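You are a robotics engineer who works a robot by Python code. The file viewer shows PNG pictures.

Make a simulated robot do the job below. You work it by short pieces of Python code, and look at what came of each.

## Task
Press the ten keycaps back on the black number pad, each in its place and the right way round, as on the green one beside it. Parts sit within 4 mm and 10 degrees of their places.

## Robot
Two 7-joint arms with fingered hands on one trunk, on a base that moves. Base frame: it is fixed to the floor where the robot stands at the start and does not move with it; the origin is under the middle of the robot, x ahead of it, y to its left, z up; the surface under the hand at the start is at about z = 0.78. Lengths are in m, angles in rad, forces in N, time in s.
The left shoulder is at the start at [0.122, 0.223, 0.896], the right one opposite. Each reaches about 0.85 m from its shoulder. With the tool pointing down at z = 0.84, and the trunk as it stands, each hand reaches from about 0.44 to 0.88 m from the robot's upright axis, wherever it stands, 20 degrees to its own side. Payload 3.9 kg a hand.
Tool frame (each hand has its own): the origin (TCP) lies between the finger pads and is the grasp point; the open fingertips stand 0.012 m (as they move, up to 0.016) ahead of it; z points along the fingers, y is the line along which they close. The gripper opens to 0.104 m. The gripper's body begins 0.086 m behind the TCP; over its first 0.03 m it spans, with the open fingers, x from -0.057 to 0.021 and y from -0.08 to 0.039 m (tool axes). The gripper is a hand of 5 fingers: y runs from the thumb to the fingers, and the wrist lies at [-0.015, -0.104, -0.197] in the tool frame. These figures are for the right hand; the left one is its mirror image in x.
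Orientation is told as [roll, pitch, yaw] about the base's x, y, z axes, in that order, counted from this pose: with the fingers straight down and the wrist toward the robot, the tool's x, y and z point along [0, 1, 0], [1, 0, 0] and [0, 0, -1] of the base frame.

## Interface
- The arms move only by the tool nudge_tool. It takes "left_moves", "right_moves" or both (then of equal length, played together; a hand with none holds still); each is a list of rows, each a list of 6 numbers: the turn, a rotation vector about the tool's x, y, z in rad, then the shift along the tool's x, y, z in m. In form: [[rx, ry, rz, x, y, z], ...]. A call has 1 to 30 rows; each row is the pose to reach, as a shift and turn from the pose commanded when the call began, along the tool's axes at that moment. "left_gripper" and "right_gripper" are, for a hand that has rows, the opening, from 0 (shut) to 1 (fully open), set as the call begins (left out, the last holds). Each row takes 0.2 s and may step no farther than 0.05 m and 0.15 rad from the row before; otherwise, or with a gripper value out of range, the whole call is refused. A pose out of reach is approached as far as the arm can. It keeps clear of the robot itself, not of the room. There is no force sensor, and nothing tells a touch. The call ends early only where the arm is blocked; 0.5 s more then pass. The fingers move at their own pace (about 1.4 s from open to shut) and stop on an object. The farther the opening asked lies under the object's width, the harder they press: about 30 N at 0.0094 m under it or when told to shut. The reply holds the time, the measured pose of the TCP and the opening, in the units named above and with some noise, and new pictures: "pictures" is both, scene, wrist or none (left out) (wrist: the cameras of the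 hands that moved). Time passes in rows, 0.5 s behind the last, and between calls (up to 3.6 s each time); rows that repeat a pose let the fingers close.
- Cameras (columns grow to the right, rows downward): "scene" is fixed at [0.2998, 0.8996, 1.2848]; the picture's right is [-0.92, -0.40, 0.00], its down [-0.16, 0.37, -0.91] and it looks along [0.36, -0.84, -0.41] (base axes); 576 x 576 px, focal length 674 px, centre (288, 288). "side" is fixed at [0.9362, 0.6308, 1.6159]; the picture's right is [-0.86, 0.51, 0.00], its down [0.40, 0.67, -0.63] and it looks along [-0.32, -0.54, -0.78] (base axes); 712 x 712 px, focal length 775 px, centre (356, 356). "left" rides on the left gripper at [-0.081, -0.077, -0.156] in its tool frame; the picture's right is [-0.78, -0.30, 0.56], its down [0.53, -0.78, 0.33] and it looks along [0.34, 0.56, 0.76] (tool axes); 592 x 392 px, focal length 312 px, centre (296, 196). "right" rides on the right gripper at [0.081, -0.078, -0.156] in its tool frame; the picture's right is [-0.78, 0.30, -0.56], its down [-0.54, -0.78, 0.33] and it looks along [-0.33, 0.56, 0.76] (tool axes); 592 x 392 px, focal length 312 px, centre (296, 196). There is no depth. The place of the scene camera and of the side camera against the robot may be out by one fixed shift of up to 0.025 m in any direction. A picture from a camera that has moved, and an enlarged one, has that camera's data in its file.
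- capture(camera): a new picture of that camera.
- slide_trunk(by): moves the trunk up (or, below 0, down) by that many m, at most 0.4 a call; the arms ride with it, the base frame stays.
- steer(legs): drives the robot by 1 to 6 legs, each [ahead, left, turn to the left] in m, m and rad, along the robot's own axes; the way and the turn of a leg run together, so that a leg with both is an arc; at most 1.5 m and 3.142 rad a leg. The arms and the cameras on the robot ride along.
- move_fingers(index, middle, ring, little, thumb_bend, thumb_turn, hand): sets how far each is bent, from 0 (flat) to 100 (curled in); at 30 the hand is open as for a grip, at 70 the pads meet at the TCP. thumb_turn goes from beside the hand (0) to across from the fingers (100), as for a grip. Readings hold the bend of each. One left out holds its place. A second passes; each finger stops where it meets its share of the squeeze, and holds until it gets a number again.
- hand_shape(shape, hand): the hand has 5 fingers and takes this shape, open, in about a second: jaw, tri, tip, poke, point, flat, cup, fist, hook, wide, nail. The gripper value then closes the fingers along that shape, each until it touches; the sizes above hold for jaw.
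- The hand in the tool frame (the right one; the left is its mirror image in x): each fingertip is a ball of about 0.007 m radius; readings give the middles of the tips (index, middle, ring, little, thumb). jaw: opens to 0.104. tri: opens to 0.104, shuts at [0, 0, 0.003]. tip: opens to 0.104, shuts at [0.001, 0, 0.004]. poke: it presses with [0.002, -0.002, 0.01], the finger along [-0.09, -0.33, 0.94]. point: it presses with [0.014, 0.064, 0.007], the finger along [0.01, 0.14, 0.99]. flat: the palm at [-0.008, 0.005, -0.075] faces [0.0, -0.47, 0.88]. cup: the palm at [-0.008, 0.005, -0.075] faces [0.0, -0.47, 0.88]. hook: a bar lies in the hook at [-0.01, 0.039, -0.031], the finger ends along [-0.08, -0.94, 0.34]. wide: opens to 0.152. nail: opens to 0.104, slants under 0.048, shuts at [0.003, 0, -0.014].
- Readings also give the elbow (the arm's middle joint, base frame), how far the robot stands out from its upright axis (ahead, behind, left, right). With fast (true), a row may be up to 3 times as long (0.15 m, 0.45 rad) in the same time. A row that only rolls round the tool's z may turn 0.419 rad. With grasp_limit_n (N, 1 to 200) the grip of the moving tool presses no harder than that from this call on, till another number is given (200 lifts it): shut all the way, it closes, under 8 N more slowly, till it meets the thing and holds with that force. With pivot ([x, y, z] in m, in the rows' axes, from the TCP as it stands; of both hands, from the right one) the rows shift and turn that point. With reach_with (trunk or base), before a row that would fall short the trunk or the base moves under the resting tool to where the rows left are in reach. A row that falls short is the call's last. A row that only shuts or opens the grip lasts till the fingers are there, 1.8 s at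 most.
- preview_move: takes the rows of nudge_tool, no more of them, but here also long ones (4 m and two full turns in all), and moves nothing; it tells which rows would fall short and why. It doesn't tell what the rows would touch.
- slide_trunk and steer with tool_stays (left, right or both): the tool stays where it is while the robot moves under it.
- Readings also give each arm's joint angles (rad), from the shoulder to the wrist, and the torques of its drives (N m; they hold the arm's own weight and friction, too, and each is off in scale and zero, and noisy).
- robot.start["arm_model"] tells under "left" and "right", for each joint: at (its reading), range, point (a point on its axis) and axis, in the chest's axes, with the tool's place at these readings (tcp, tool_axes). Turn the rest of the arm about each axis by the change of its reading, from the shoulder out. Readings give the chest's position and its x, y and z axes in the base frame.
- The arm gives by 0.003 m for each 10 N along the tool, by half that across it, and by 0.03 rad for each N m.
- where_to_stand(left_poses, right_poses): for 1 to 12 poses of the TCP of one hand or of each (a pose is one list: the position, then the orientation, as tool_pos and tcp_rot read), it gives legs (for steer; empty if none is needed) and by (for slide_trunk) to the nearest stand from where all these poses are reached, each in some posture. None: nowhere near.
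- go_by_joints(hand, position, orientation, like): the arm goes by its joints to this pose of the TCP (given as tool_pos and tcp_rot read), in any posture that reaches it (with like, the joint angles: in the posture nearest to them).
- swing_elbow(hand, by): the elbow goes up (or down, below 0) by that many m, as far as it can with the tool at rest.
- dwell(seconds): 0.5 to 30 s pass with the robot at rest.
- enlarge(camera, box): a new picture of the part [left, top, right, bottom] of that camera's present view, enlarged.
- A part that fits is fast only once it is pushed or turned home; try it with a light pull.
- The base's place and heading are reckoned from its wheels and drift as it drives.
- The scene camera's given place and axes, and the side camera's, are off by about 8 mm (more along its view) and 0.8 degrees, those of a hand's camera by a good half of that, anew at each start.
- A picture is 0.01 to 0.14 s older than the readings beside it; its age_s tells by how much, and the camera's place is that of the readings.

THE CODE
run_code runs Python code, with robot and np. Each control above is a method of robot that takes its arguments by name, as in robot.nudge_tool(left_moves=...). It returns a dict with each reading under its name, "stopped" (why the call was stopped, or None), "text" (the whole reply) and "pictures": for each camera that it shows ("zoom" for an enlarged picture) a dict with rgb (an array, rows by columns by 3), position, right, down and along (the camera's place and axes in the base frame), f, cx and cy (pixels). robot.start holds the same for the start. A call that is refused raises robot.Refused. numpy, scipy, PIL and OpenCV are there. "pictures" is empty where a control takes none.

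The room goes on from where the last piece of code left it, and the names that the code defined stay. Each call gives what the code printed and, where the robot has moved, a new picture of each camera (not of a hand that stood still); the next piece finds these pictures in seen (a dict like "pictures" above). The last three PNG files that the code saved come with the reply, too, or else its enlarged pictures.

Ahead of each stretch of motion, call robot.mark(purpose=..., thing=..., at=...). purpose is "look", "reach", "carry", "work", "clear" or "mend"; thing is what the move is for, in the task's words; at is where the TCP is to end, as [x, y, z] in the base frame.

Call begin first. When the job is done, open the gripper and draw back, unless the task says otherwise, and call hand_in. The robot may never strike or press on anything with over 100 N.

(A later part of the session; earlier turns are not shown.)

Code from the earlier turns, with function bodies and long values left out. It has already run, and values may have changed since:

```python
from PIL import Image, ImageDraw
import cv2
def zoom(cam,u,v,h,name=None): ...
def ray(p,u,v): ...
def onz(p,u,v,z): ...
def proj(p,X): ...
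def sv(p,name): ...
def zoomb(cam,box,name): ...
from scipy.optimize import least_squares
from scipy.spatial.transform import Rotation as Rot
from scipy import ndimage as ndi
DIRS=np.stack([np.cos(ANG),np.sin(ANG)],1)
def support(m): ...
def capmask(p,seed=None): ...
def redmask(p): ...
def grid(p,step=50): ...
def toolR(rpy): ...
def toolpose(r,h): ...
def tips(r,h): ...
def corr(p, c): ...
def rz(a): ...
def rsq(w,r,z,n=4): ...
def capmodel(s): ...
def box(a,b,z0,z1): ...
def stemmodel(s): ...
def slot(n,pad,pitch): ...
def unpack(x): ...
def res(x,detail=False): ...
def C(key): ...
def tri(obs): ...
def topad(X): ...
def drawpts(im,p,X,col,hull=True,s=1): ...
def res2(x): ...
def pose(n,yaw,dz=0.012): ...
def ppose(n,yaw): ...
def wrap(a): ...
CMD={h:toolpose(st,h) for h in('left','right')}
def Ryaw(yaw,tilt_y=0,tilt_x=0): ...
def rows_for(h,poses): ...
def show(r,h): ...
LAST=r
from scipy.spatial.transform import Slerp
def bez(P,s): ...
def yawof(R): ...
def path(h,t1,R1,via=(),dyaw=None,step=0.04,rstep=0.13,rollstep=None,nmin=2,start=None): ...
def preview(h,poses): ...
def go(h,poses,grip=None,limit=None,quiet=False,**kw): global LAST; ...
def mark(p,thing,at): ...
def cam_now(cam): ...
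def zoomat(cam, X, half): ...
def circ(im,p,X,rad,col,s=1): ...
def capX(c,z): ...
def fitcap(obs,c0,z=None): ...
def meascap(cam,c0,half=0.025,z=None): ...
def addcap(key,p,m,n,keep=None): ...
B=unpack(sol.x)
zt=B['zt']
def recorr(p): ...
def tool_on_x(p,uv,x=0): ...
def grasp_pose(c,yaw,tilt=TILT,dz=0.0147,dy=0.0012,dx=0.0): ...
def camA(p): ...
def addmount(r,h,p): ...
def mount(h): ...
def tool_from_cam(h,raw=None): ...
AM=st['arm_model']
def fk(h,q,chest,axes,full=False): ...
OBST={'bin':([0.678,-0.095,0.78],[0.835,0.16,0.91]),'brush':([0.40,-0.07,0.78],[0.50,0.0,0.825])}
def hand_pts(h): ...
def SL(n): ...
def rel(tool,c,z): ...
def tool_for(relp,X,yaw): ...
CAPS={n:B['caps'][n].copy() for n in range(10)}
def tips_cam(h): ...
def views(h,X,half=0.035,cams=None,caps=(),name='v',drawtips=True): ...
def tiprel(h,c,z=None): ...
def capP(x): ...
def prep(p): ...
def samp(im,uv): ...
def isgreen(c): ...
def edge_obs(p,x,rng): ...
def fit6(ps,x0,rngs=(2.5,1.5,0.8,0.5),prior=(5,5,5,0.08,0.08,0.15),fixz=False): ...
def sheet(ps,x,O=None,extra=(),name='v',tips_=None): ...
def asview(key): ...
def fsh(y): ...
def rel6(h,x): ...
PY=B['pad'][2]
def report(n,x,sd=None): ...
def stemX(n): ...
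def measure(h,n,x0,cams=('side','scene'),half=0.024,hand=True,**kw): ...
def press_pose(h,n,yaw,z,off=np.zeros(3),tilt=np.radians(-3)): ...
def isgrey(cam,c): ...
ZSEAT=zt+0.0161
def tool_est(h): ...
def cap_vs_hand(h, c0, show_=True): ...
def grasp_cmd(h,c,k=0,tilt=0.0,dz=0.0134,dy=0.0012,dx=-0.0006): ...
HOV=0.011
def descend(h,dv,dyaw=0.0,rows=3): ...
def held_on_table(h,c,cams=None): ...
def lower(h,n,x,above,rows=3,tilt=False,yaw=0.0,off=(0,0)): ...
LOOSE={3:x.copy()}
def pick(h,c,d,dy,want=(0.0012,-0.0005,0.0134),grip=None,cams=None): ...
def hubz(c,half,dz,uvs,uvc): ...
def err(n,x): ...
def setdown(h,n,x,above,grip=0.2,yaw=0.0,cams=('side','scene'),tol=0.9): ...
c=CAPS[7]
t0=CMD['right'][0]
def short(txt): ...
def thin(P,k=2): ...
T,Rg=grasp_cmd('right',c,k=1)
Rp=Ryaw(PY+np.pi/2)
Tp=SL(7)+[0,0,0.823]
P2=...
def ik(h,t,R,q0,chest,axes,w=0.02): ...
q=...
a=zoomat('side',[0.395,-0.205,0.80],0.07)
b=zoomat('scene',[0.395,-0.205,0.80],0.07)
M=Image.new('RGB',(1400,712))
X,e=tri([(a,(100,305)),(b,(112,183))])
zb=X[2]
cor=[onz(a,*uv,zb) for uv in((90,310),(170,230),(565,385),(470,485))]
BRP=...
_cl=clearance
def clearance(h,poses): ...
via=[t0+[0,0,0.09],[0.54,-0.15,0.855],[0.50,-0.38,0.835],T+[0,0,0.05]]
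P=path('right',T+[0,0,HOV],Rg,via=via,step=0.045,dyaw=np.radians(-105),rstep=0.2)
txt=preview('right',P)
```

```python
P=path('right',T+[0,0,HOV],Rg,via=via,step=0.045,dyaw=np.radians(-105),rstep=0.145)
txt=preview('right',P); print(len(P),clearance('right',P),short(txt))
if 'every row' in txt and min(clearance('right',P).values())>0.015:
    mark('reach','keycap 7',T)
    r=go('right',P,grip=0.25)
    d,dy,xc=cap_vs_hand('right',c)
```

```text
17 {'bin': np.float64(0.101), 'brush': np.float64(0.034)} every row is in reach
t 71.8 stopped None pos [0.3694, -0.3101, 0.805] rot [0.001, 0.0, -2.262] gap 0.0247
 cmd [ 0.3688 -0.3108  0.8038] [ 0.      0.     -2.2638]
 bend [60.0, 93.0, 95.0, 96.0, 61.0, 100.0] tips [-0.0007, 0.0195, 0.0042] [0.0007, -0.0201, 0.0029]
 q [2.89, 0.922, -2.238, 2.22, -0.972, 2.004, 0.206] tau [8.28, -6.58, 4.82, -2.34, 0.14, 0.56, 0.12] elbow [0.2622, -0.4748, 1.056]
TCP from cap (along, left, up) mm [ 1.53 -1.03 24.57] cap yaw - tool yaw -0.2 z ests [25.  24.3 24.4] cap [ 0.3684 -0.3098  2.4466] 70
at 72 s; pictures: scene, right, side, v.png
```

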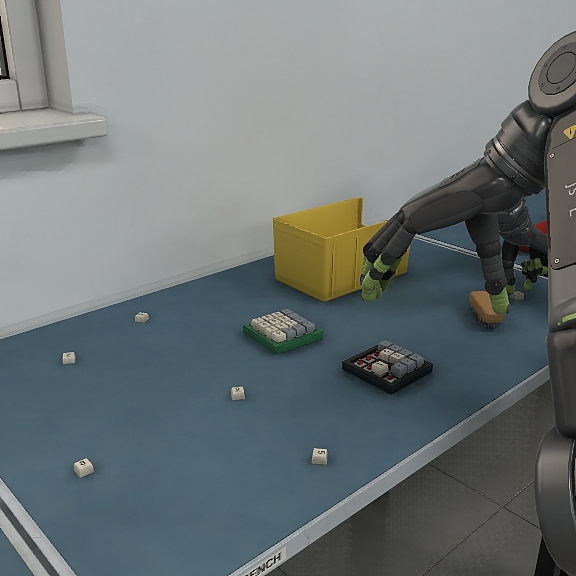

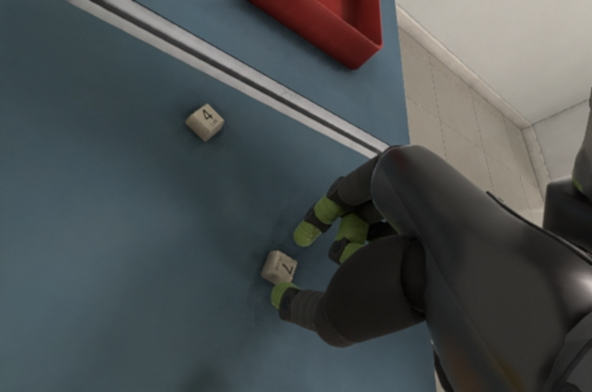

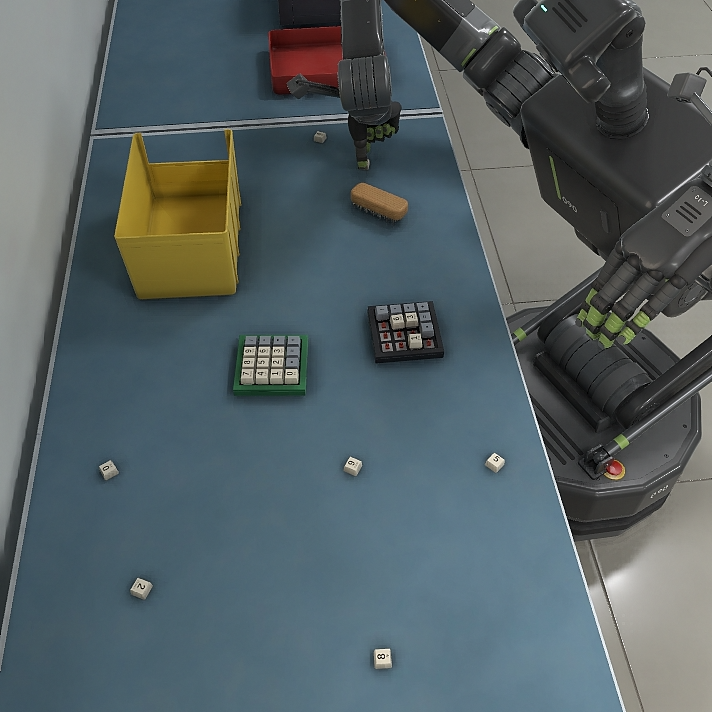

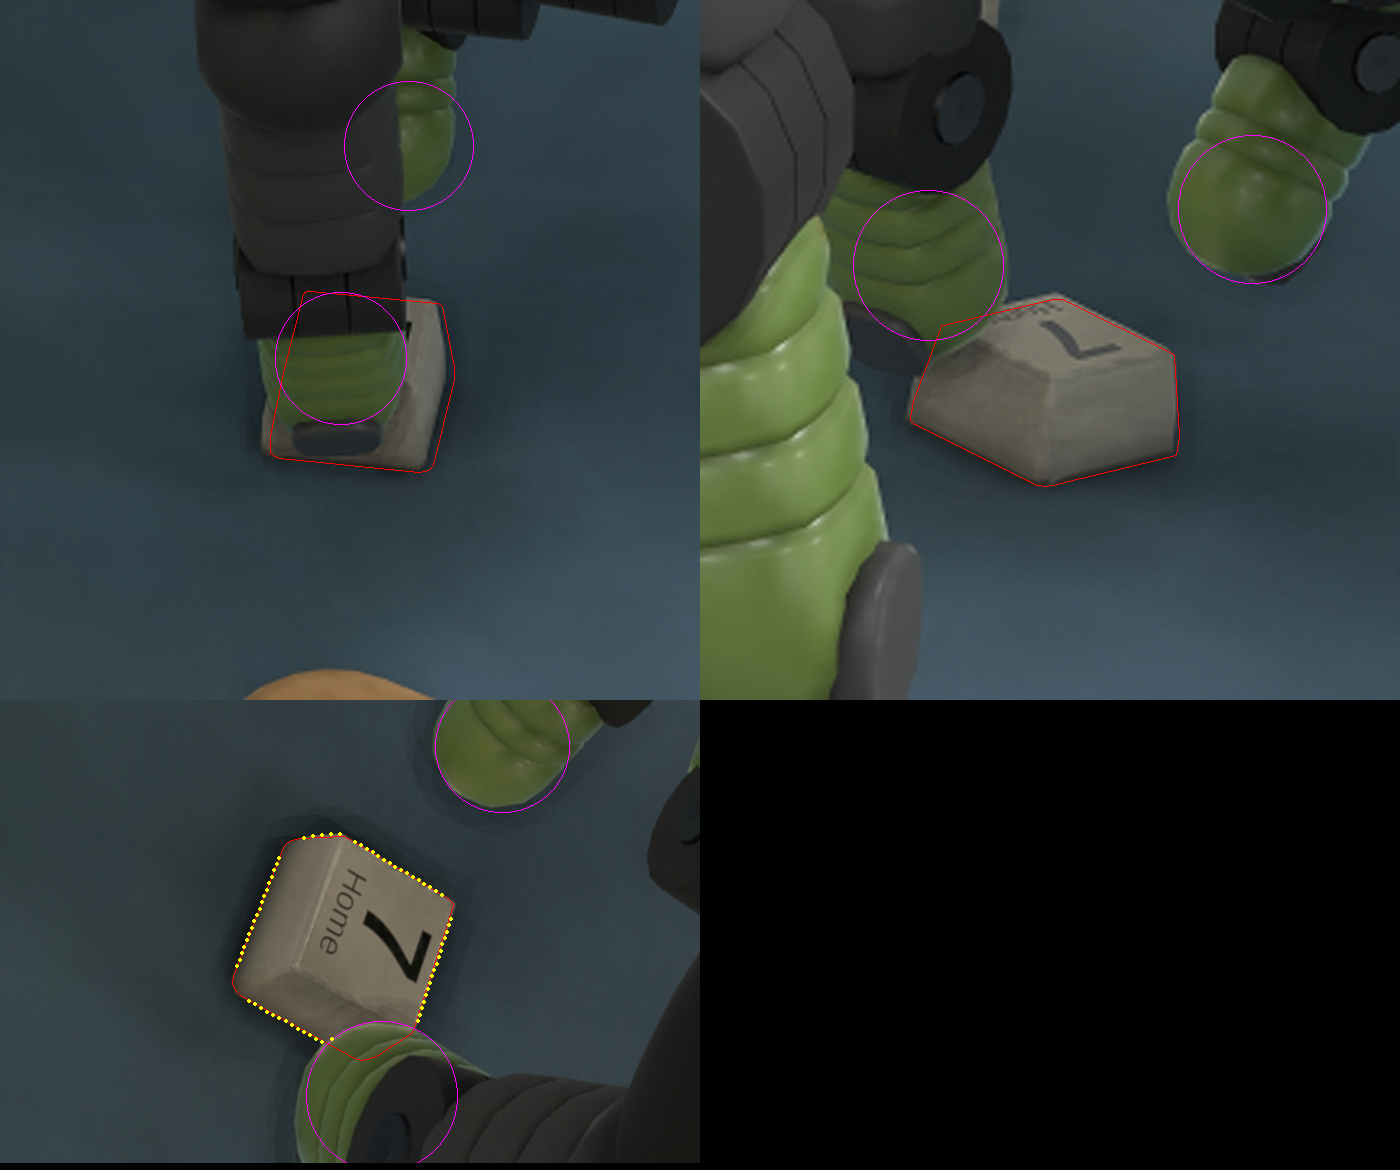

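```python
x,ps=pick('right',c,d,0,want=(0.0014,-0.0007,0.0132))
def rows_for(h,poses):
    t0,Rr=CMD[h]; out=[]; prev=np.zeros(3)
    for t,R in poses:
        v=Rot.from_matrix(Rr.T@R).as_rotvec(); n=np.linalg.norm(v)
        if n>1e-6:
            alt=v/n*(n-2*np.pi)
            if np.linalg.norm(alt-prev)<np.linalg.norm(v-prev): v=alt
        prev=v; out.append([*v,*(Rr.T@(np.asarray(t)-t0))])
    return out
def path(h,t1,R1,via=(),dyaw=None,step=0.04,rstep=0.145,nmin=2,start=None,a=0.25,ywin=(0,1)):
    t0,Ra=CMD[h] if start is None else start
    y0,y1=yawof(Ra),yawof(R1)
    dy=wrap(y1-y0) if dyaw is None else wrap(y1-y0-dyaw)+dyaw
    sl=Slerp([0,1],Rot.from_matrix([rz(-y0)@Ra,rz(-y1)@R1]))
    P=[t0,*via,t1]
    ss=np.linspace(0,1,400); X=np.array([bez(P,s) for s in ss])
    L=np.r_[0,np.cumsum(np.linalg.norm(np.diff(X,axis=0),axis=1))]
    def trap(tau,a): 
        tau=np.clip(tau,0,1); return np.where(tau<a,tau**2/(2*a),np.where(tau>1-a,(1-a)-(1-tau)**2/(2*a),tau-a/2))/(1-a)
    for n in range(nmin,200):
        tau=np.arange(0,n+1)/n
        u=trap(tau,0.25); w=trap((tau-ywin[0])/(ywin[1]-ywin[0]),a)
        s=np.interp(u*L[-1],L,ss) if L[-1]>1e-6 else u
        poses=[(bez(P,si),rz(y0+dy*wi)@sl(min(max(wi,0),1)).as_matrix()) for si,wi in zip(s,w)]
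        if all(np.linalg.norm(b[0]-a_[0])<=step and Rot.from_matrix(a_[1].T@b[1]).magnitude()<=rstep for a_,b in zip(poses[:-1],poses[1:])): return poses[1:]
REL=rel6('right',x)
Tp,Rp=tool_for(REL,SL(7)+[0,0,ZSEAT+0.014],PY); t0=CMD['right'][0]
P=path('right',Tp,Rp,via=[t0+[0,0,0.05],[0.50,-0.38,0.835],[0.54,-0.15,0.86],Tp+[0,0,0.06]],step=0.045,dyaw=np.radians(195),a=0.15,rstep=0.147)
print(len(P),np.degrees(yawof(Rp)),clearance('right',P),short(preview('right',P)))
```

```text
descend [ -0.1   0.3 -11.4] 0.0
t 74.3 stopped None pos [0.3691, -0.3097, 0.7931] rot [0.001, 0.001, -2.262] gap 0.0119
 cmd [ 0.3691 -0.3109  0.7924] [ 0.      0.     -2.2638]
 bend [64.0, 95.0, 98.0, 99.0, 66.0, 100.0] tips [0.0009, 0.0138, 0.0039] [-0.0001, -0.014, 0.0026]
 q [2.822, 0.935, -2.206, 2.231, -1.005, 1.998, 0.232] tau [8.54, -5.92, 4.43, -2.43, 0.05, 0.65, 0.07] elbow [0.2678, -0.4772, 1.0444]
cap shift [-0.12  2.43 -0.07] 0.6 z ests [13.1 12.6 13. ] tips [[11.3, -0.5, 9.1], [-16.5, -1.5, 10.4]]
28 64.87260108847684 {'bin': np.float64(0.086), 'brush': np.float64(0.024)} every row is in reach
at 74 s; pictures: scene, right, side, v.png
```

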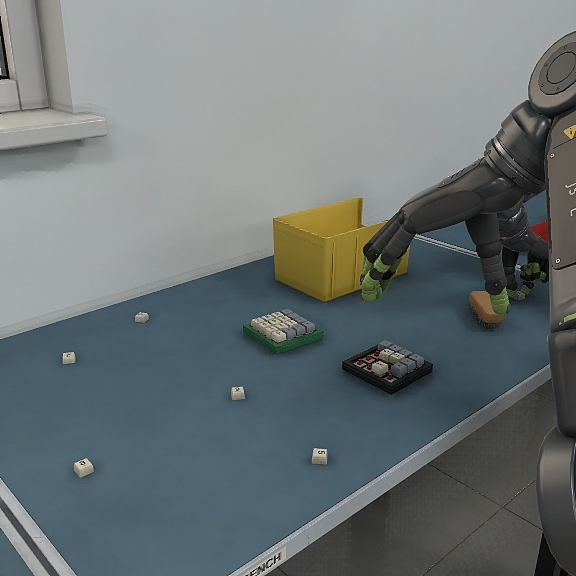

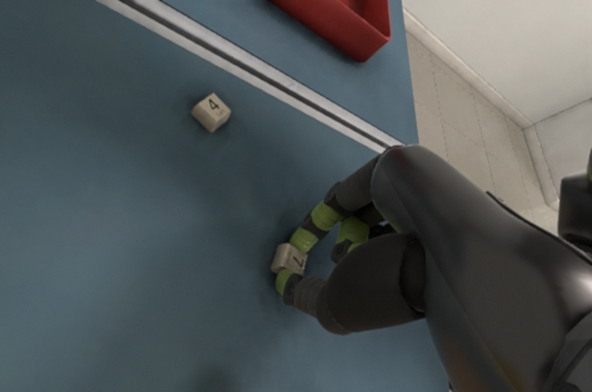

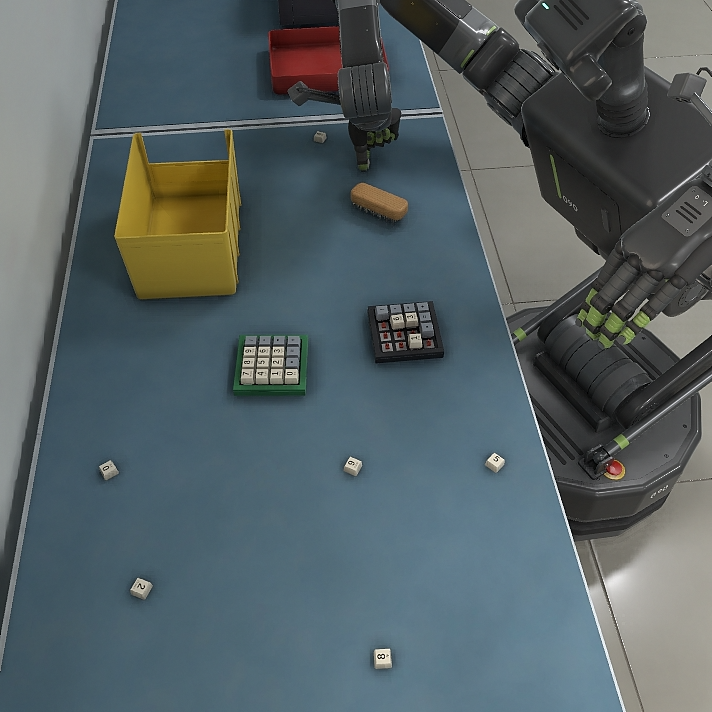

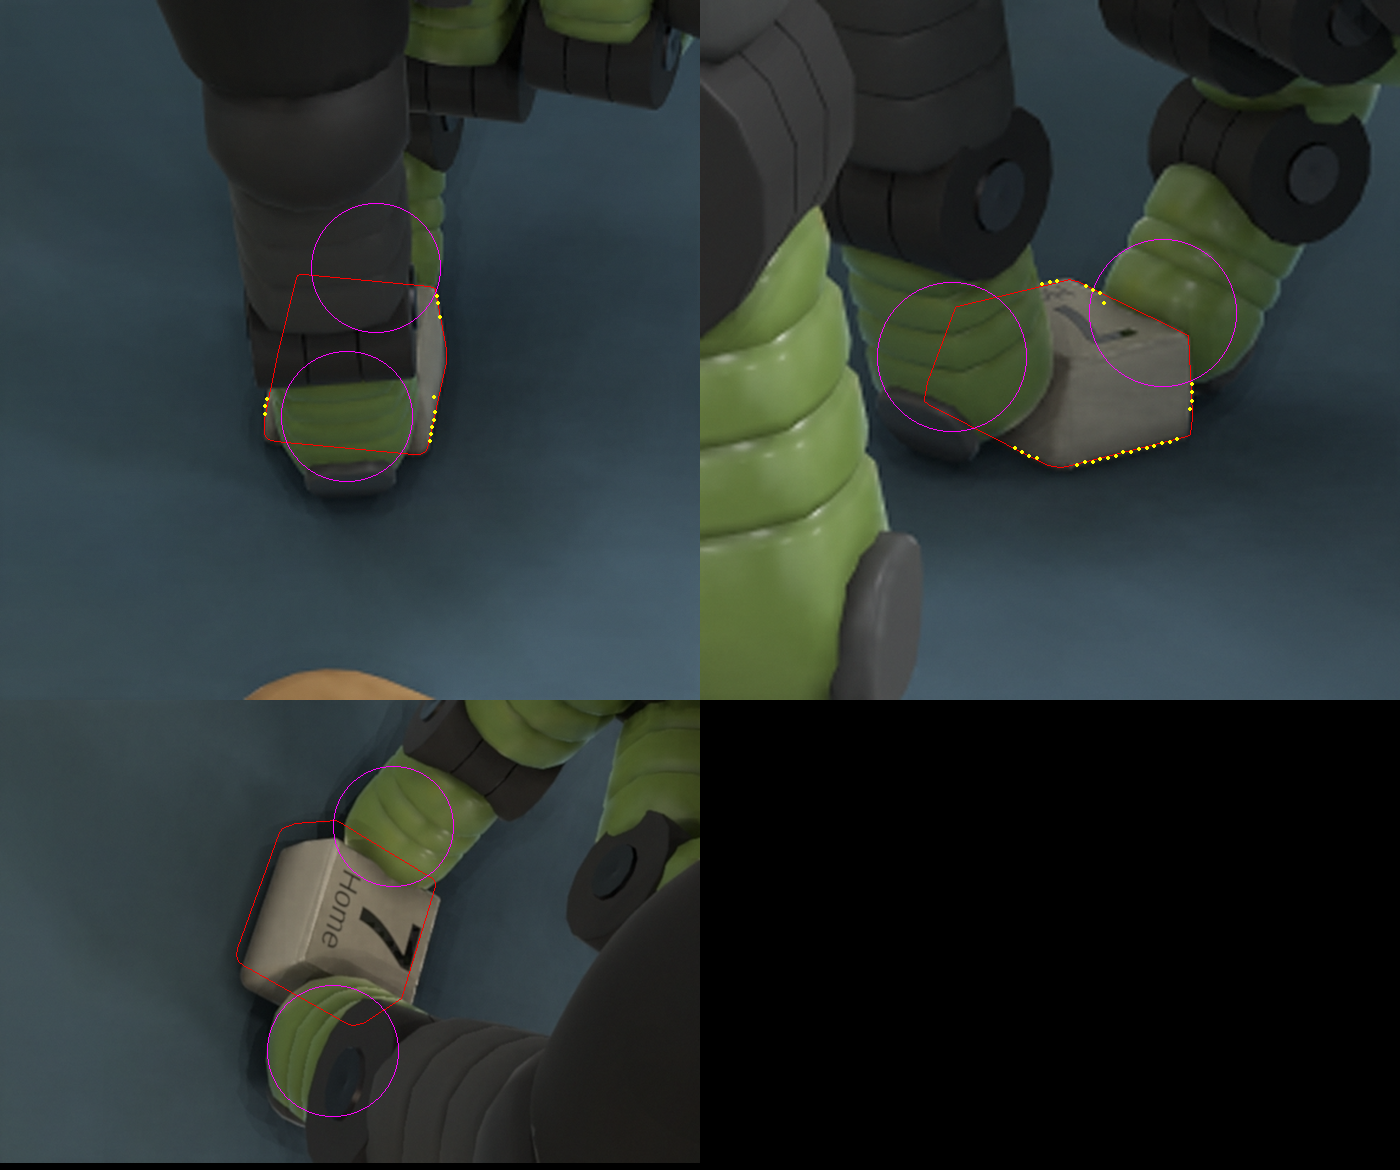

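```python
mark('carry','keycap 7',Tp-[0,0,0.010])
r=go('right',P)
x,ps=measure('right',7,[*SL(7)[:2],ZSEAT+0.014,0,0,PY],rngs=(4,3,2,1.2,0.8,0.5))
```

```text
t 80.4 stopped None pos [0.5515, 0.056, 0.8231] rot [-0.001, 0.006, 1.132] gap 0.0099
 cmd [0.552  0.056  0.8226] [0.     0.     1.1322]
 bend [64.0, 97.0, 98.0, 100.0, 67.0, 100.0] tips [0.0005, 0.0135, 0.0044] [0.0006, -0.0127, 0.003]
 q [2.272, 0.391, -1.557, 1.677, -1.405, 1.031, -2.946] tau [14.7, 0.33, 6.98, -1.72, -0.29, -0.89, 0.14] elbow [0.4153, -0.3291, 0.9884]
cap 7: up -2.65 left -2.76 above seat 11.85 tilt [-0.2  6.8] yaw -2.2 [0.24 0.4  0.48 2.05 2.45 2.53]
at 80 s; pictures: scene, right, side, v.png
```

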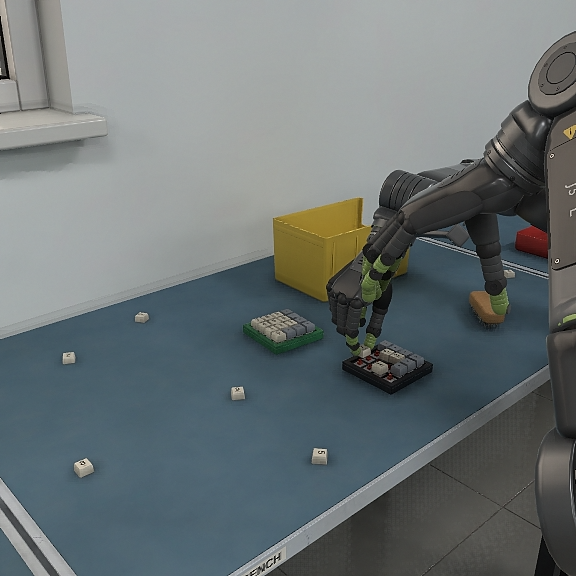

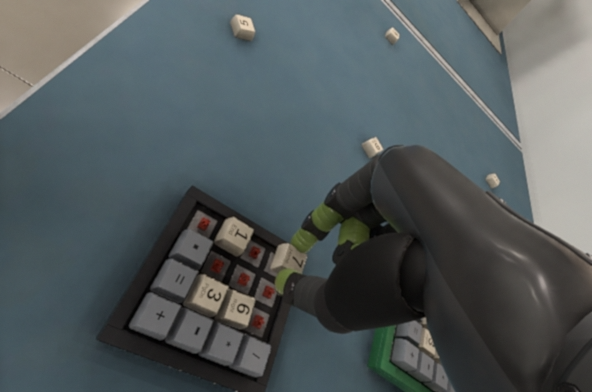

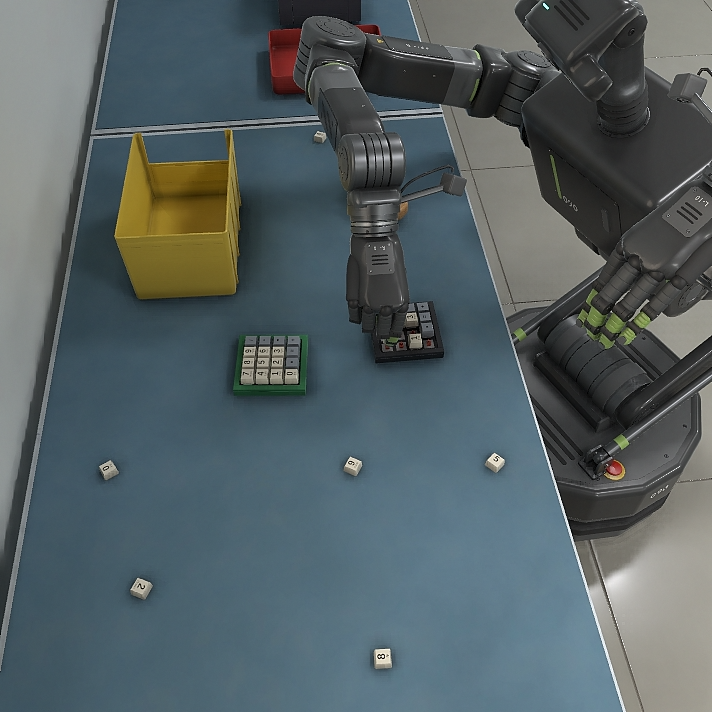

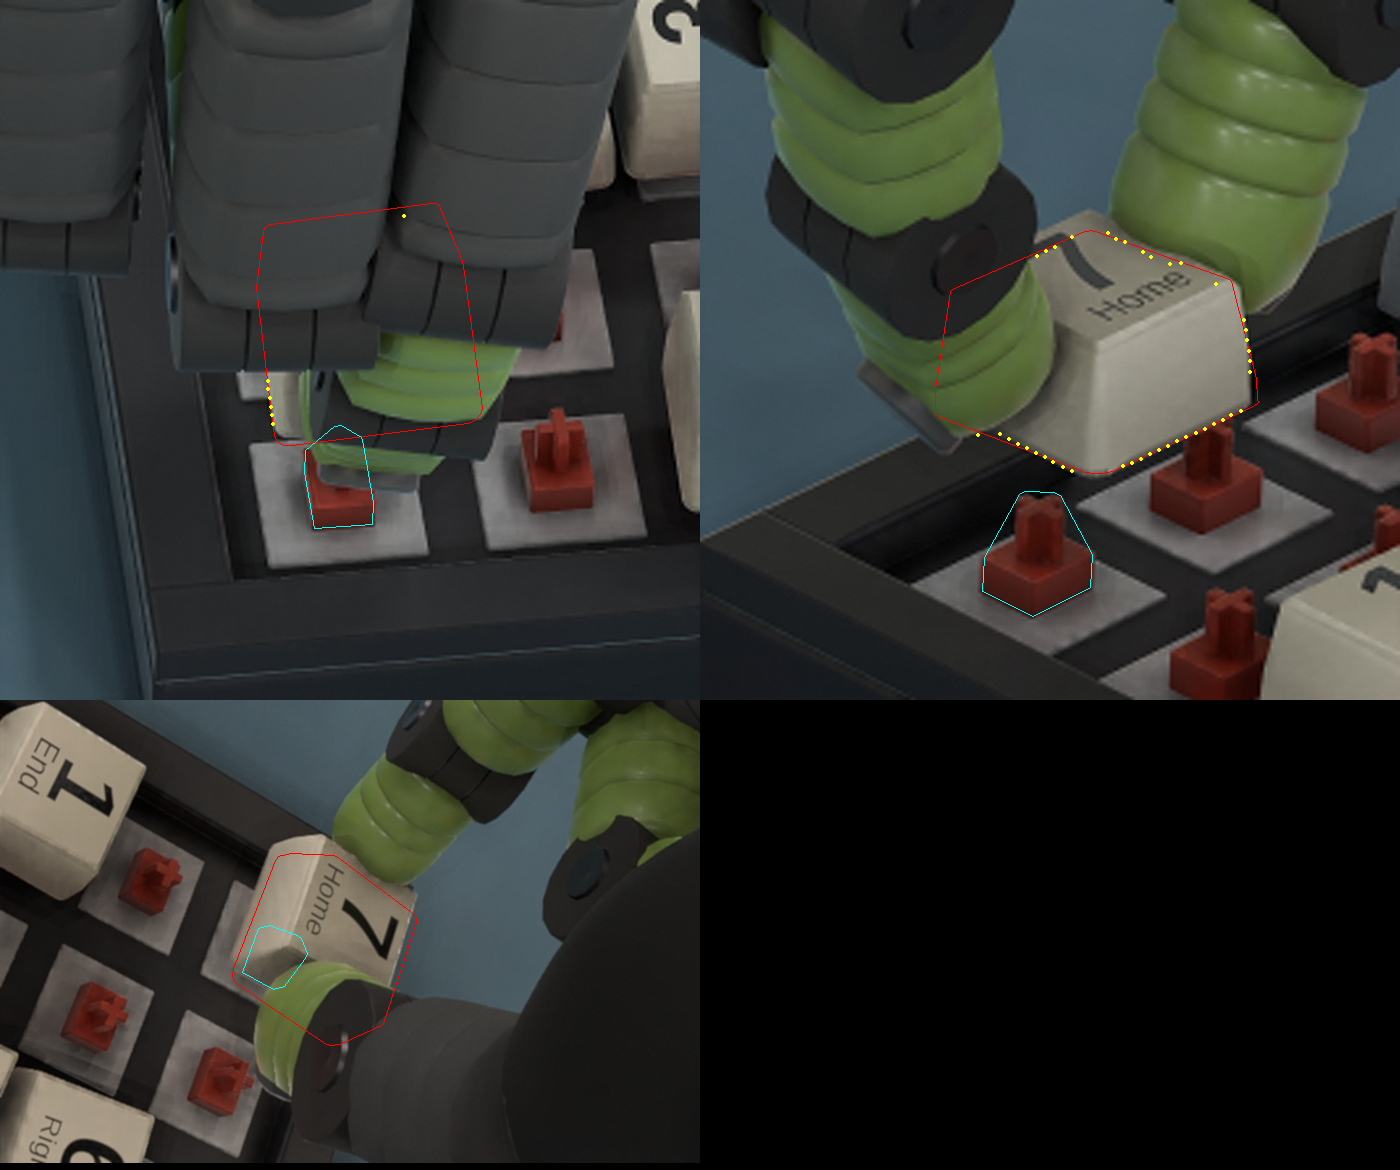

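```python
SM=stemmodel(B['ss'])
def shifted(p,y):
    q=dict(p); Rw=Rot.from_rotvec(y[3:6]).as_matrix(); q['position']=p['position']+y[:3]
    for k in('right','down','along'): q[k]=Rw@p[k]
    return q
PADBOX=box(0.0937,0.0937,0,0.0156)
def padX(): return PADBOX@rz(PY).T+[B['pad'][0],B['pad'][1],zt]
def isblue(cam,c):
    s=c.sum(-1)+1; return ((c[...,2]-c[...,0])/s*3>0.2)
def pad_edges(p,rng):
    X=padX(); uv=proj(p,X); im=prep(p); out=[]; idx=cv2.convexHull(uv.astype(np.float32),returnPoints=False)[:,0]; cen=uv.mean(0); H,W=im.shape[:2]
    for a,b in zip(idx,np.roll(idx,-1)):
        if X[a,2]<zt+0.01 or X[b,2]<zt+0.01: continue
        d=uv[b]-uv[a]; d/=np.linalg.norm(d); nrm=np.array([d[1],-d[0]]); nrm*=np.sign(nrm@(uv[a]-cen))
        for s in np.linspace(0.04,0.96,30):
            Xs=X[a]*(1-s)+X[b]*s; q=proj(p,Xs); ppm=p['f']/((Xs-p['position'])@p['along'])/1000
            if not(10<q[0]<W-10 and 10<q[1]<H-10): continue
            k=np.arange(-rng-1,rng+1,0.05); pr=samp(im,q+np.outer(k*ppm,nrm))
            if not(isblue(p['cam'],pr[-8:]).all() and not isblue(p['cam'],pr[:8]).any() and pr[:8].sum(-1).max()<200): continue
            v=pr[:,2]-pr[:,0]+0.3*pr[:,1]; g=v[6:]-v[:-6]; i=np.argmax(g)+3
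            if g.max()>4: out.append((Xs,q+k[i]*ppm*nrm,nrm,ppm))
    return out
def register(h,stems,wide=0.062,y0=None,useframe=True,big=False):
    p=zoomat(h,[B['pad'][0],B['pad'][1],zt+0.015],wide); y=np.zeros(6) if y0 is None else y0
    obs=[]
    for n in stems:
        pz=zoomat(h,SL(n)+[0,0,B['zs']+0.004],0.02); m=redmask(pz); lab,k=ndi.label(m); q=proj(shifted(pz,y),SL(n)+[0,0,B['zs']+0.003])
        exp=cv2.contourArea(cv2.convexHull(proj(pz,stemX(n)).astype(np.float32))); best=None
        for i in range(1,k+1):
            ys,xs=np.nonzero(lab==i)
            if len(ys)<0.3*exp: continue
            dd=np.hypot(xs.mean()-q[0],ys.mean()-q[1])/np.sqrt(exp); ar=cv2.contourArea(cv2.convexHull(np.stack([xs,ys],1).astype(np.float32)))/exp
            if dd<(1.3 if big else 0.8) and 0.85<ar<1.2 and (best is None or dd<best[0]): best=(dd,i)
        if best: obs.append((n,pz,support(lab==best[1])))
    for rng in (2.5,1.2,0.8):
        pe=pad_edges(shifted(p,y),rng) if useframe else []
        def f(y):
            o=[]
            for n,pz,s in obs:
                q=shifted(pz,y); X=stemX(n); o.append(((proj(q,X)@DIRS.T).max(0)-s)*((X[0]-q['position'])@q['along'])/q['f']*1000/0.4)
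            if pe:
                q=shifted(p,y); o.append(((proj(q,np.array([e[0] for e in pe]))-np.array([e[1] for e in pe]))*np.array([e[2] for e in pe])).sum(1)/np.array([e[3] for e in pe])/0.4)
            return np.concatenate(o+[y[:3]/(0.01 if big else 0.002),y[3:]/np.array([0.003,0.003,0.03 if big else 0.003])])
        s=least_squares(f,y,x_scale=1e-3,loss='soft_l1'); y=s.x
    print('register',h,'stems',[o[0] for o in obs],'edges',len(pe),(y[:3]*1000).round(2),(y[3:]*1000).round(1),'rms',round(np.sqrt(np.mean(s.fun[:-6]**2))*0.4,2))
    return y
BARE=[7,8,9,4,5,2,0]
def measure2(h,n,x0,cams=('scene',),half=0.024,**kw):
    X=np.array(x0[:3])+[0,0,0.003]
    y=register(h,[k for k in BARE if k!=n])
    ps=[zoomat(cam,X,half) for cam in cams]+[shifted(zoomat(h,X,half*1.1),y)]
    x,sd,O=fit6(ps,x0,**kw); report(n,x,sd)
    sheet(ps,x,O,extra=[stemX(k) for k in BARE]); return x,ps
x0_=np.r_[SL(7)[:2]+(rz(PY)@[-0.002,-0.002,0])[:2],ZSEAT+0.0128,0,0,PY]
x,ps=measure2('right',7,x0_,rngs=(2,1.2,0.8,0.5),prior=(5,5,5,0.04,0.04,0.1))
```

```text
register right stems [8, 9, 4, 5, 2, 0] edges 39 [ 0.03 -1.49  0.81] [-0.7 -1.1  1.5] rms 0.14
cap 7: up -2.31 left -2.09 above seat 13.04 tilt [-2.4 -1.1] yaw -1.2 [0.21 0.22 0.16 1.44 1.53 1.53]
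at 80 s; pictures: v.png
```

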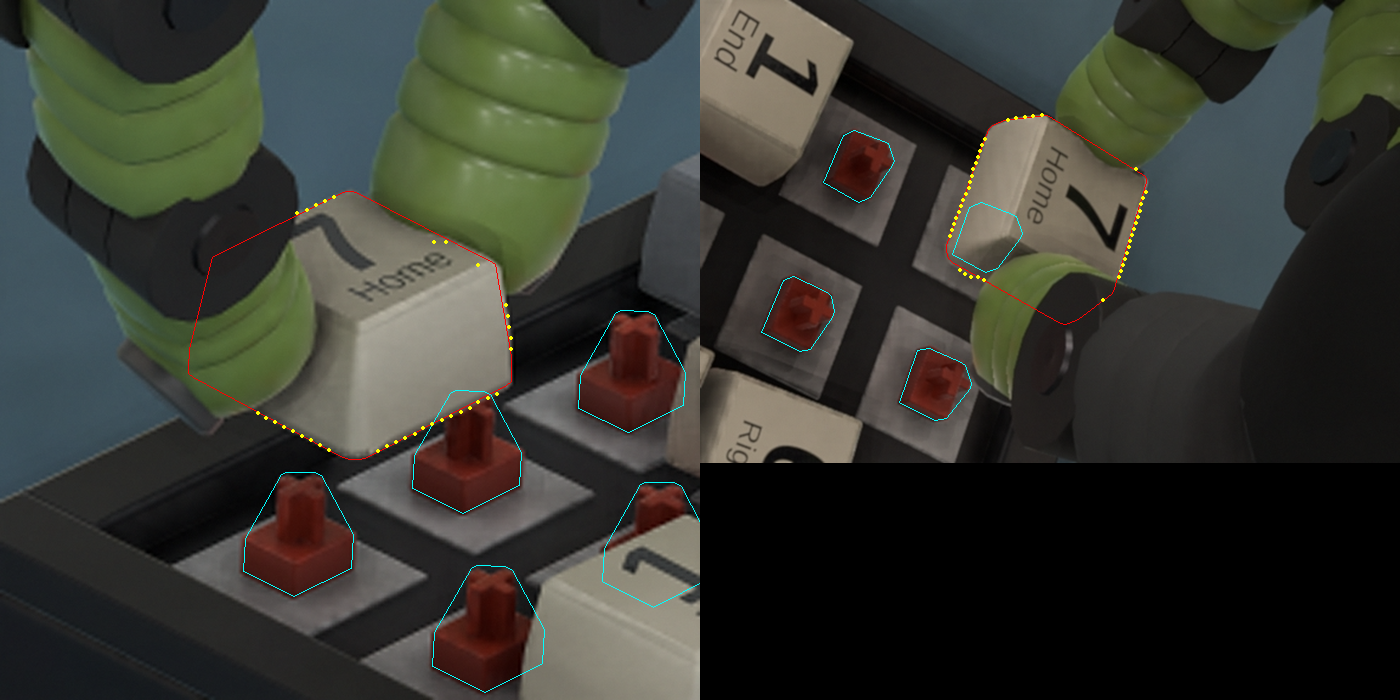

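```python
def setdown2(h,n,x,above,grip=0.2,yaw=0.0,cams=('scene',),tol=0.9):
    go(h,lower(h,n,x,above,rows=3,yaw=yaw),quiet=True)
    x,ps=measure2(h,n,[*SL(n)[:2],ZSEAT+above,0,0,PY+yaw],cams=cams,rngs=(1.6,1.0,0.7,0.5),prior=(5,5,5,0.04,0.04,0.1)); Image.open('v.png').save('a1.png')
    e=err(n,x)
    if np.hypot(*e[:2])<tol and abs(np.degrees(wrap(x[5]-PY)))<4.5:
        go(h,[CMD[h]],grip=grip,quiet=True)
        x,ps=measure2(h,n,[*SL(n)[:2],ZSEAT+0.0012,0,0,PY],rngs=(1.6,1.0,0.7,0.5),cams=cams); LOOSE[n]=x.copy(); BARE.remove(n)
    else: print('not released')
    return x,ps
x,ps=setdown2('right',7,x,0.004)
```

```text
register right stems [8, 9, 4, 5, 2, 0] edges 39 [-1.32  0.55  0.36] [-0.2 -0.3  0.9] rms 0.17
cap 7: up -0.11 left 0.13 above seat 4.00 tilt [-2.7 -1. ] yaw -0.4 [0.17 0.21 0.17 1.34 1.62 1.29]
register right stems [8, 9, 4, 5, 2, 0] edges 45 [-0.02 -0.33  0.05] [ 0.1 -0.7 -0. ] rms 0.25
cap 7: up -0.39 left -0.02 above seat 1.13 tilt [-0.6 -0. ] yaw -0.7 [0.12 0.13 0.09 1.11 1.14 1.  ]
at 83 s; pictures: scene, right, side, a1.png, v.png
```

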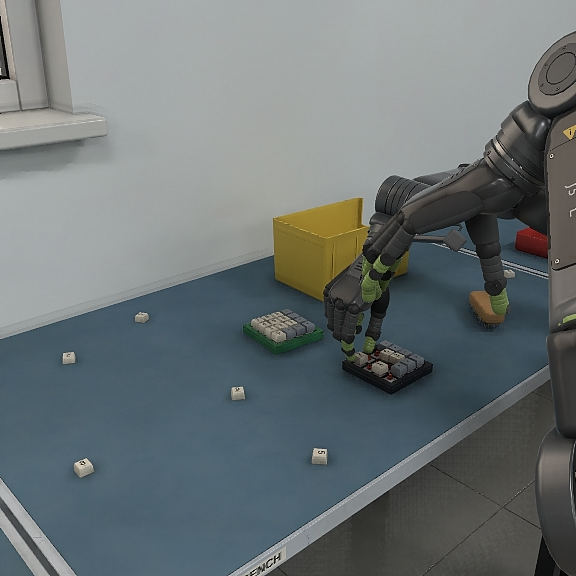

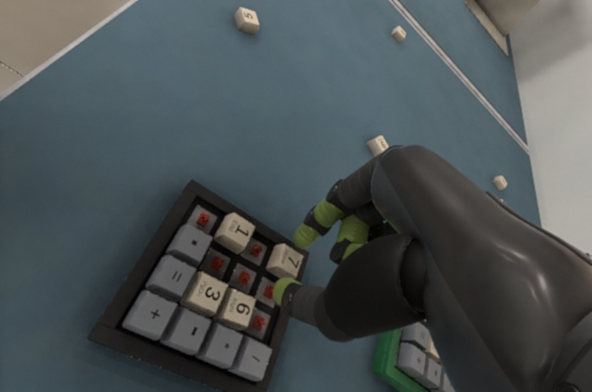

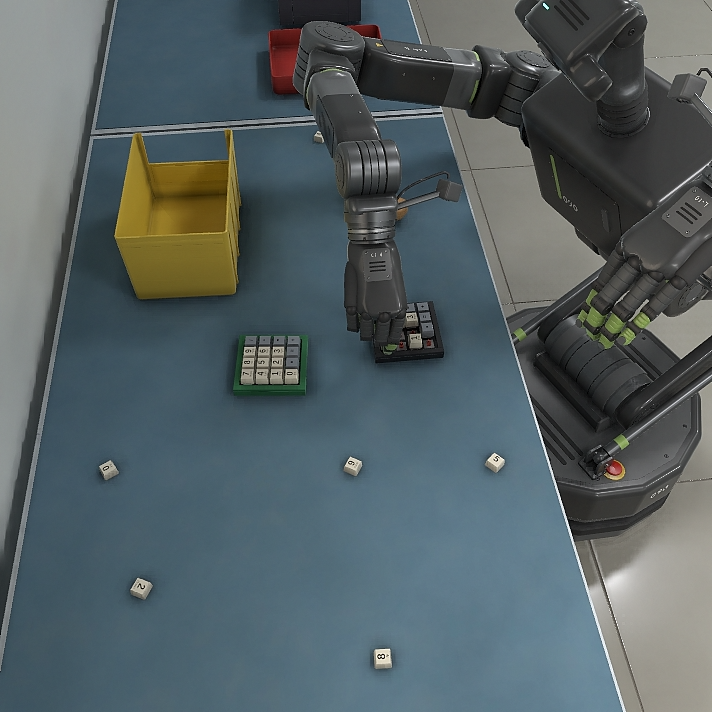

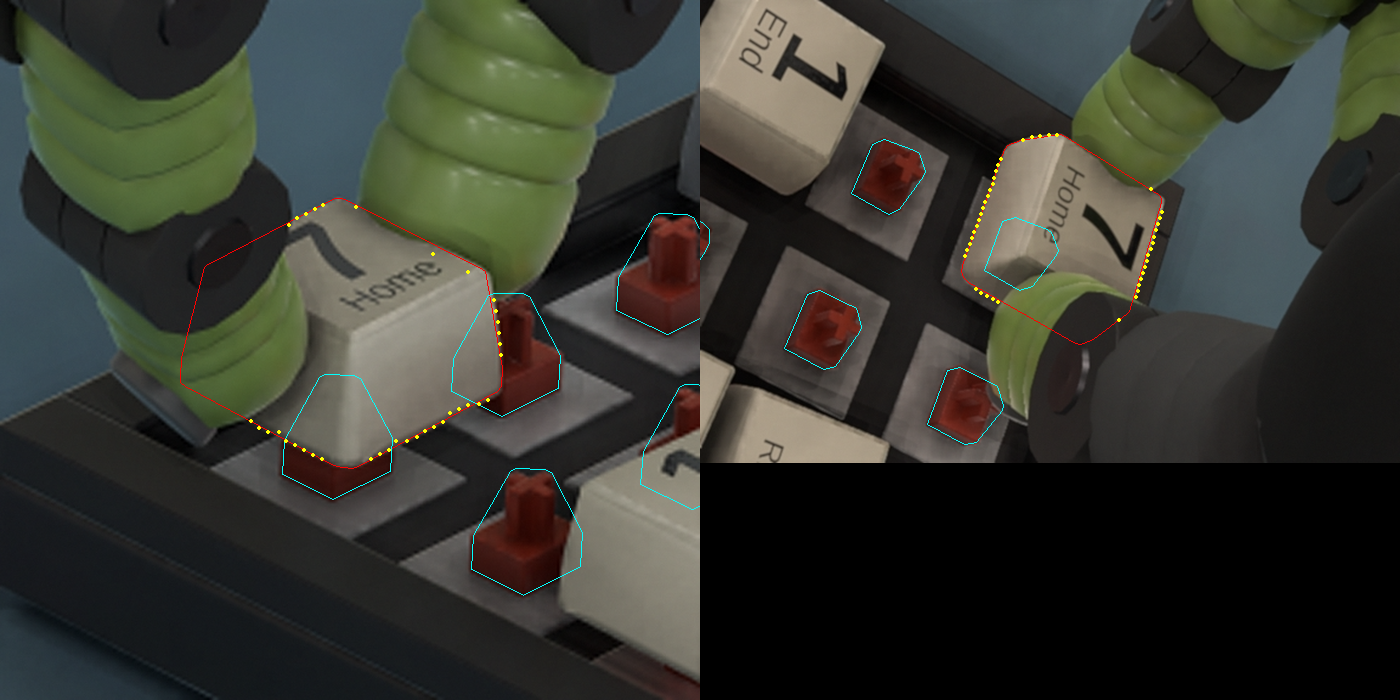

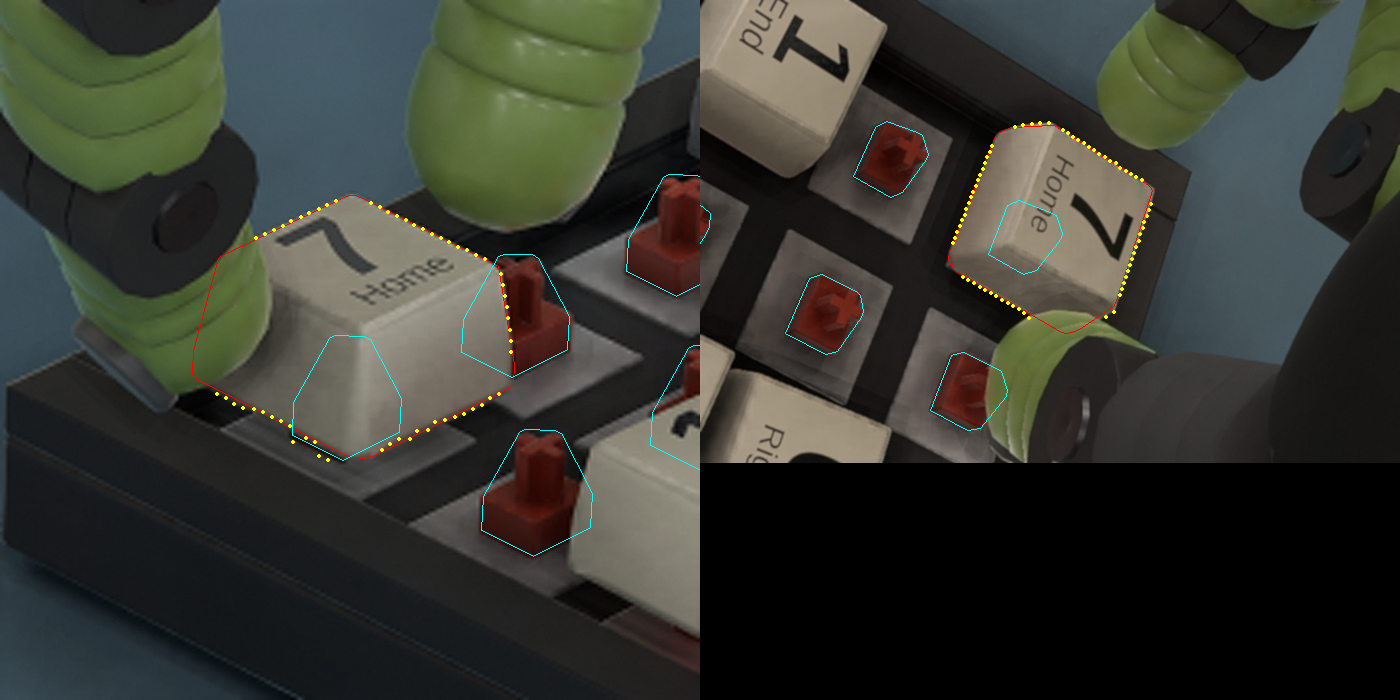

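```python
c=CAPS[4]; t0=CMD['right'][0]; T,Rg=grasp_cmd('right',c,k=1)
P=path('right',T+[0,0,HOV],Rg,via=[t0+[0,0,0.10],[0.53,-0.10,0.87],[0.47,-0.33,0.86],T+[0,0,0.08]],step=0.045,ywin=(0.1,0.8))
txt=preview('right',P+[(T,Rg)]); print(len(P),clearance('right',P),short(txt))
q=np.array(LAST['right_joint angles'])
for t_,R_ in P: q,e=ik('right',t_,R_,q,LAST['chest position'],LAST['chest axes']); print(q.round(2),round(e,3))
```

```text
17 {'bin': np.float64(0.066), 'brush': np.float64(0.052)} right hand would fall short: row 12, 13, 14, 15, 16, 17, 18 (row 12: joint 6, 7 at its end (1 is at the shoulder); short by 0.022 m and 0.017 rad; another posture of the arm reaches the last pose; with reach_with the robot looks f
[ 2.06  0.36 -1.31  1.65 -1.57  1.22 -2.97] 0.001
[ 2.06  0.35 -1.26  1.64 -1.57  1.27 -2.98] 0.001
[ 2.06  0.38 -1.19  1.65 -1.56  1.34 -2.97] 0.001
[ 2.05  0.45 -1.12  1.71 -1.55  1.4  -2.95] 0.001
[ 2.03  0.56 -1.06  1.8  -1.54  1.45 -2.92] 0.001
[ 1.99  0.67 -1.    1.88 -1.52  1.49 -2.9 ] 0.001
[ 1.95  0.79 -0.93  1.96 -1.5   1.53 -2.9 ] 0.001
[ 1.88  0.9  -0.83  2.01 -1.48  1.56 -2.91] 0.001
[ 1.79  1.01 -0.71  2.06 -1.46  1.6  -2.93] 0.001
[ 1.65  1.1  -0.54  2.09 -1.44  1.65 -2.96] 0.001
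[ 1.42  1.13 -0.23  2.1  -1.45  1.75 -3.  ] 0.002
[ 1.24  0.99  0.11  2.11 -1.53  2.01 -3.  ] 0.045
[ 1.07  1.08  0.28  2.11 -1.51  2.01 -3.  ] 0.126
[ 0.88  1.13  0.46  2.11 -1.51  2.01 -3.  ] 0.211
[ 0.72  1.13  0.58  2.13 -1.53  2.01 -3.  ] 0.271
[ 0.66  1.11  0.62  2.15 -1.56  2.01 -3.  ] 0.296
[ 0.62  1.12  0.63  2.16 -1.57  1.99 -3.  ] 0.304
at 83 s; pictures: scene, side
```

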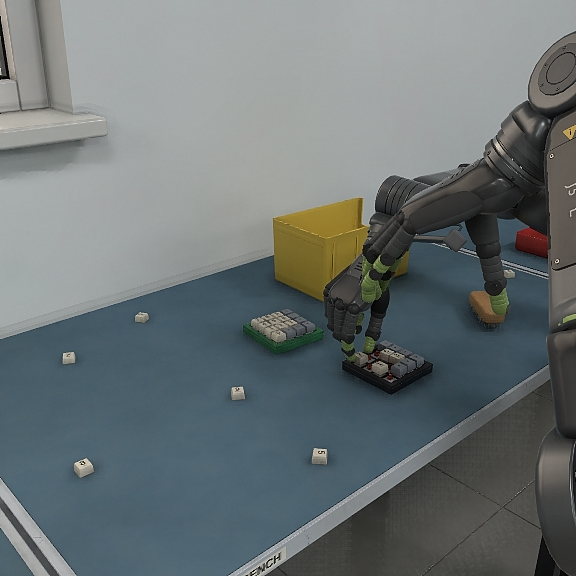

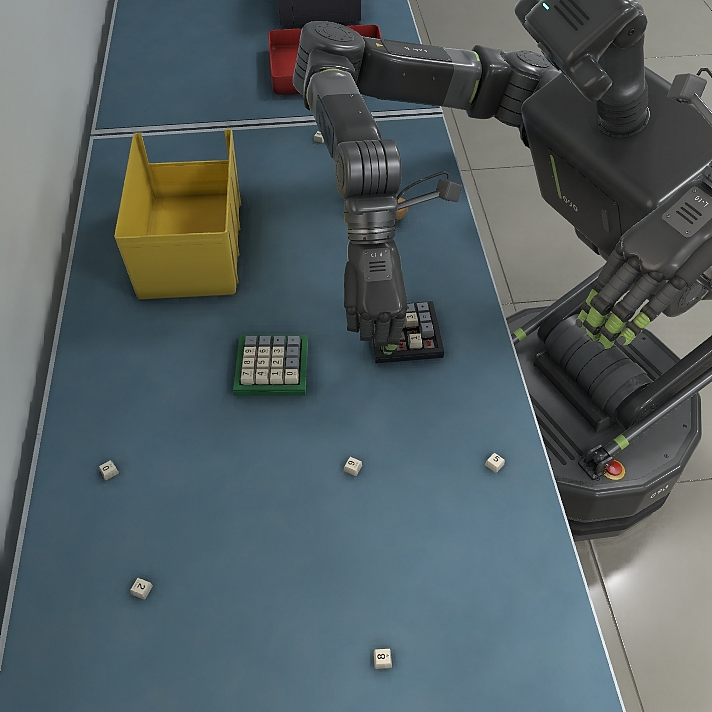

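```python
q0=np.array(LAST['right_joint angles'])
for ty in (-25,-15,15,25):
    Rt=Ryaw(yawof(Rg),np.radians(ty)); q,e=ik('right',T,Rt,np.array([2.2,1.2,-1.5,2.0,-1.8,1.3,-2.8]),LAST['chest position'],LAST['chest axes'])
    Rt2=Ryaw(PY+np.pi/2,np.radians(ty)); q2,e2=ik('right',SL(4)+[0,0,0.815],Rt2,q0,LAST['chest position'],LAST['chest axes'])
    print(ty,q.round(2),round(e,3),q2.round(2),round(e2,3),'wrist',T+Rt@[-0.015,-0.104,-0.197],'cam',T+Rt@[0.081,-0.078,-0.156])
```

```text
-25 [ 0.86  2.57 -0.78  2.5  -1.83  0.09 -3.  ] 0.081 [ 2.48  0.29 -1.76  1.93 -1.84  0.99 -2.6 ] 0.0 wrist [ 0.2735 -0.424   0.9777] cam [ 0.2514 -0.353   0.8999]
-15 [ 0.84  2.57 -0.76  2.49 -1.71  0.1  -3.  ] 0.151 [ 2.42  0.34 -1.7   1.85 -1.66  0.96 -2.73] 0.0 wrist [ 0.2938 -0.4502  0.987 ] cam [ 0.2641 -0.3694  0.9225]
15 [ 2.97  1.84 -2.02  2.07 -1.34  1.61 -3.  ] 0.342 [ 1.83  0.29 -1.03  1.58 -1.55  1.39 -2.96] 0.001 wrist [ 0.3562 -0.5309  0.9792] cam [ 0.3135 -0.4332  0.9644]
25 [ 2.97  1.84 -2.06  1.96 -1.22  1.61 -3.  ] 0.339 [ 1.72  0.23 -0.87  1.48 -1.53  1.49 -2.98] 0.001 wrist [ 0.3754 -0.5557  0.965 ] cam [ 0.3321 -0.4573  0.9684]
at 83 s; pictures: none, as the robot has not moved
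```

```python
t0,Ra=CMD['right']
mark('work','keycap 7',[*SL(7)[:2],0.81])
r=go('right',[(t0+[0,0,0.004],Ra),(t0+[0,0,0.013],Ra),(t0+[0,0,0.019],Ra)],quiet=True)
r=robot.hand_shape(shape='poke',hand='right'); LAST=r; show(r,'right'); print(r['right_fingertips'])
t,R,al=tool_est('right'); print(al)
tp=t+np.array(r['right_fingertips'])@R.T
ps=[zoomat(cam,SL(7)+[0,0,0.82],0.035) for cam in('side','scene','right')]
sheet(ps,LOOSE[7],tips_=tp[:1])
```

```text
t 86.1 stopped None pos [0.5541, 0.0567, 0.8329] rot [0.0, 0.004, 1.148] gap 0.0
 cmd [0.555  0.0569 0.8326] [0.     0.     1.1528]
 bend [68.0, 90.0, 91.0, 93.0, 100.0, 95.0] tips [0.0018, 0.0068, 0.0045] [0.01, -0.0006, -0.0383]
 q [2.276, 0.38, -1.532, 1.642, -1.379, 1.059, -2.986] tau [15.54, -0.11, 7.21, -2.22, -0.23, -0.71, 0.02] elbow [0.4205, -0.3268, 0.9878]
[[0.0018, 0.0068, 0.0045], [-0.0093, -0.0042, -0.0418], [-0.0253, -0.0065, -0.0491], [-0.038, -0.0088, -0.0565], [0.01, -0.0006, -0.0383]]
[[0.5541 0.0567 0.8329]
 [0.555  0.057  0.8343]
 [0.5539 0.0562 0.8332]]
at 86 s; pictures: scene, right, side, v.png
```

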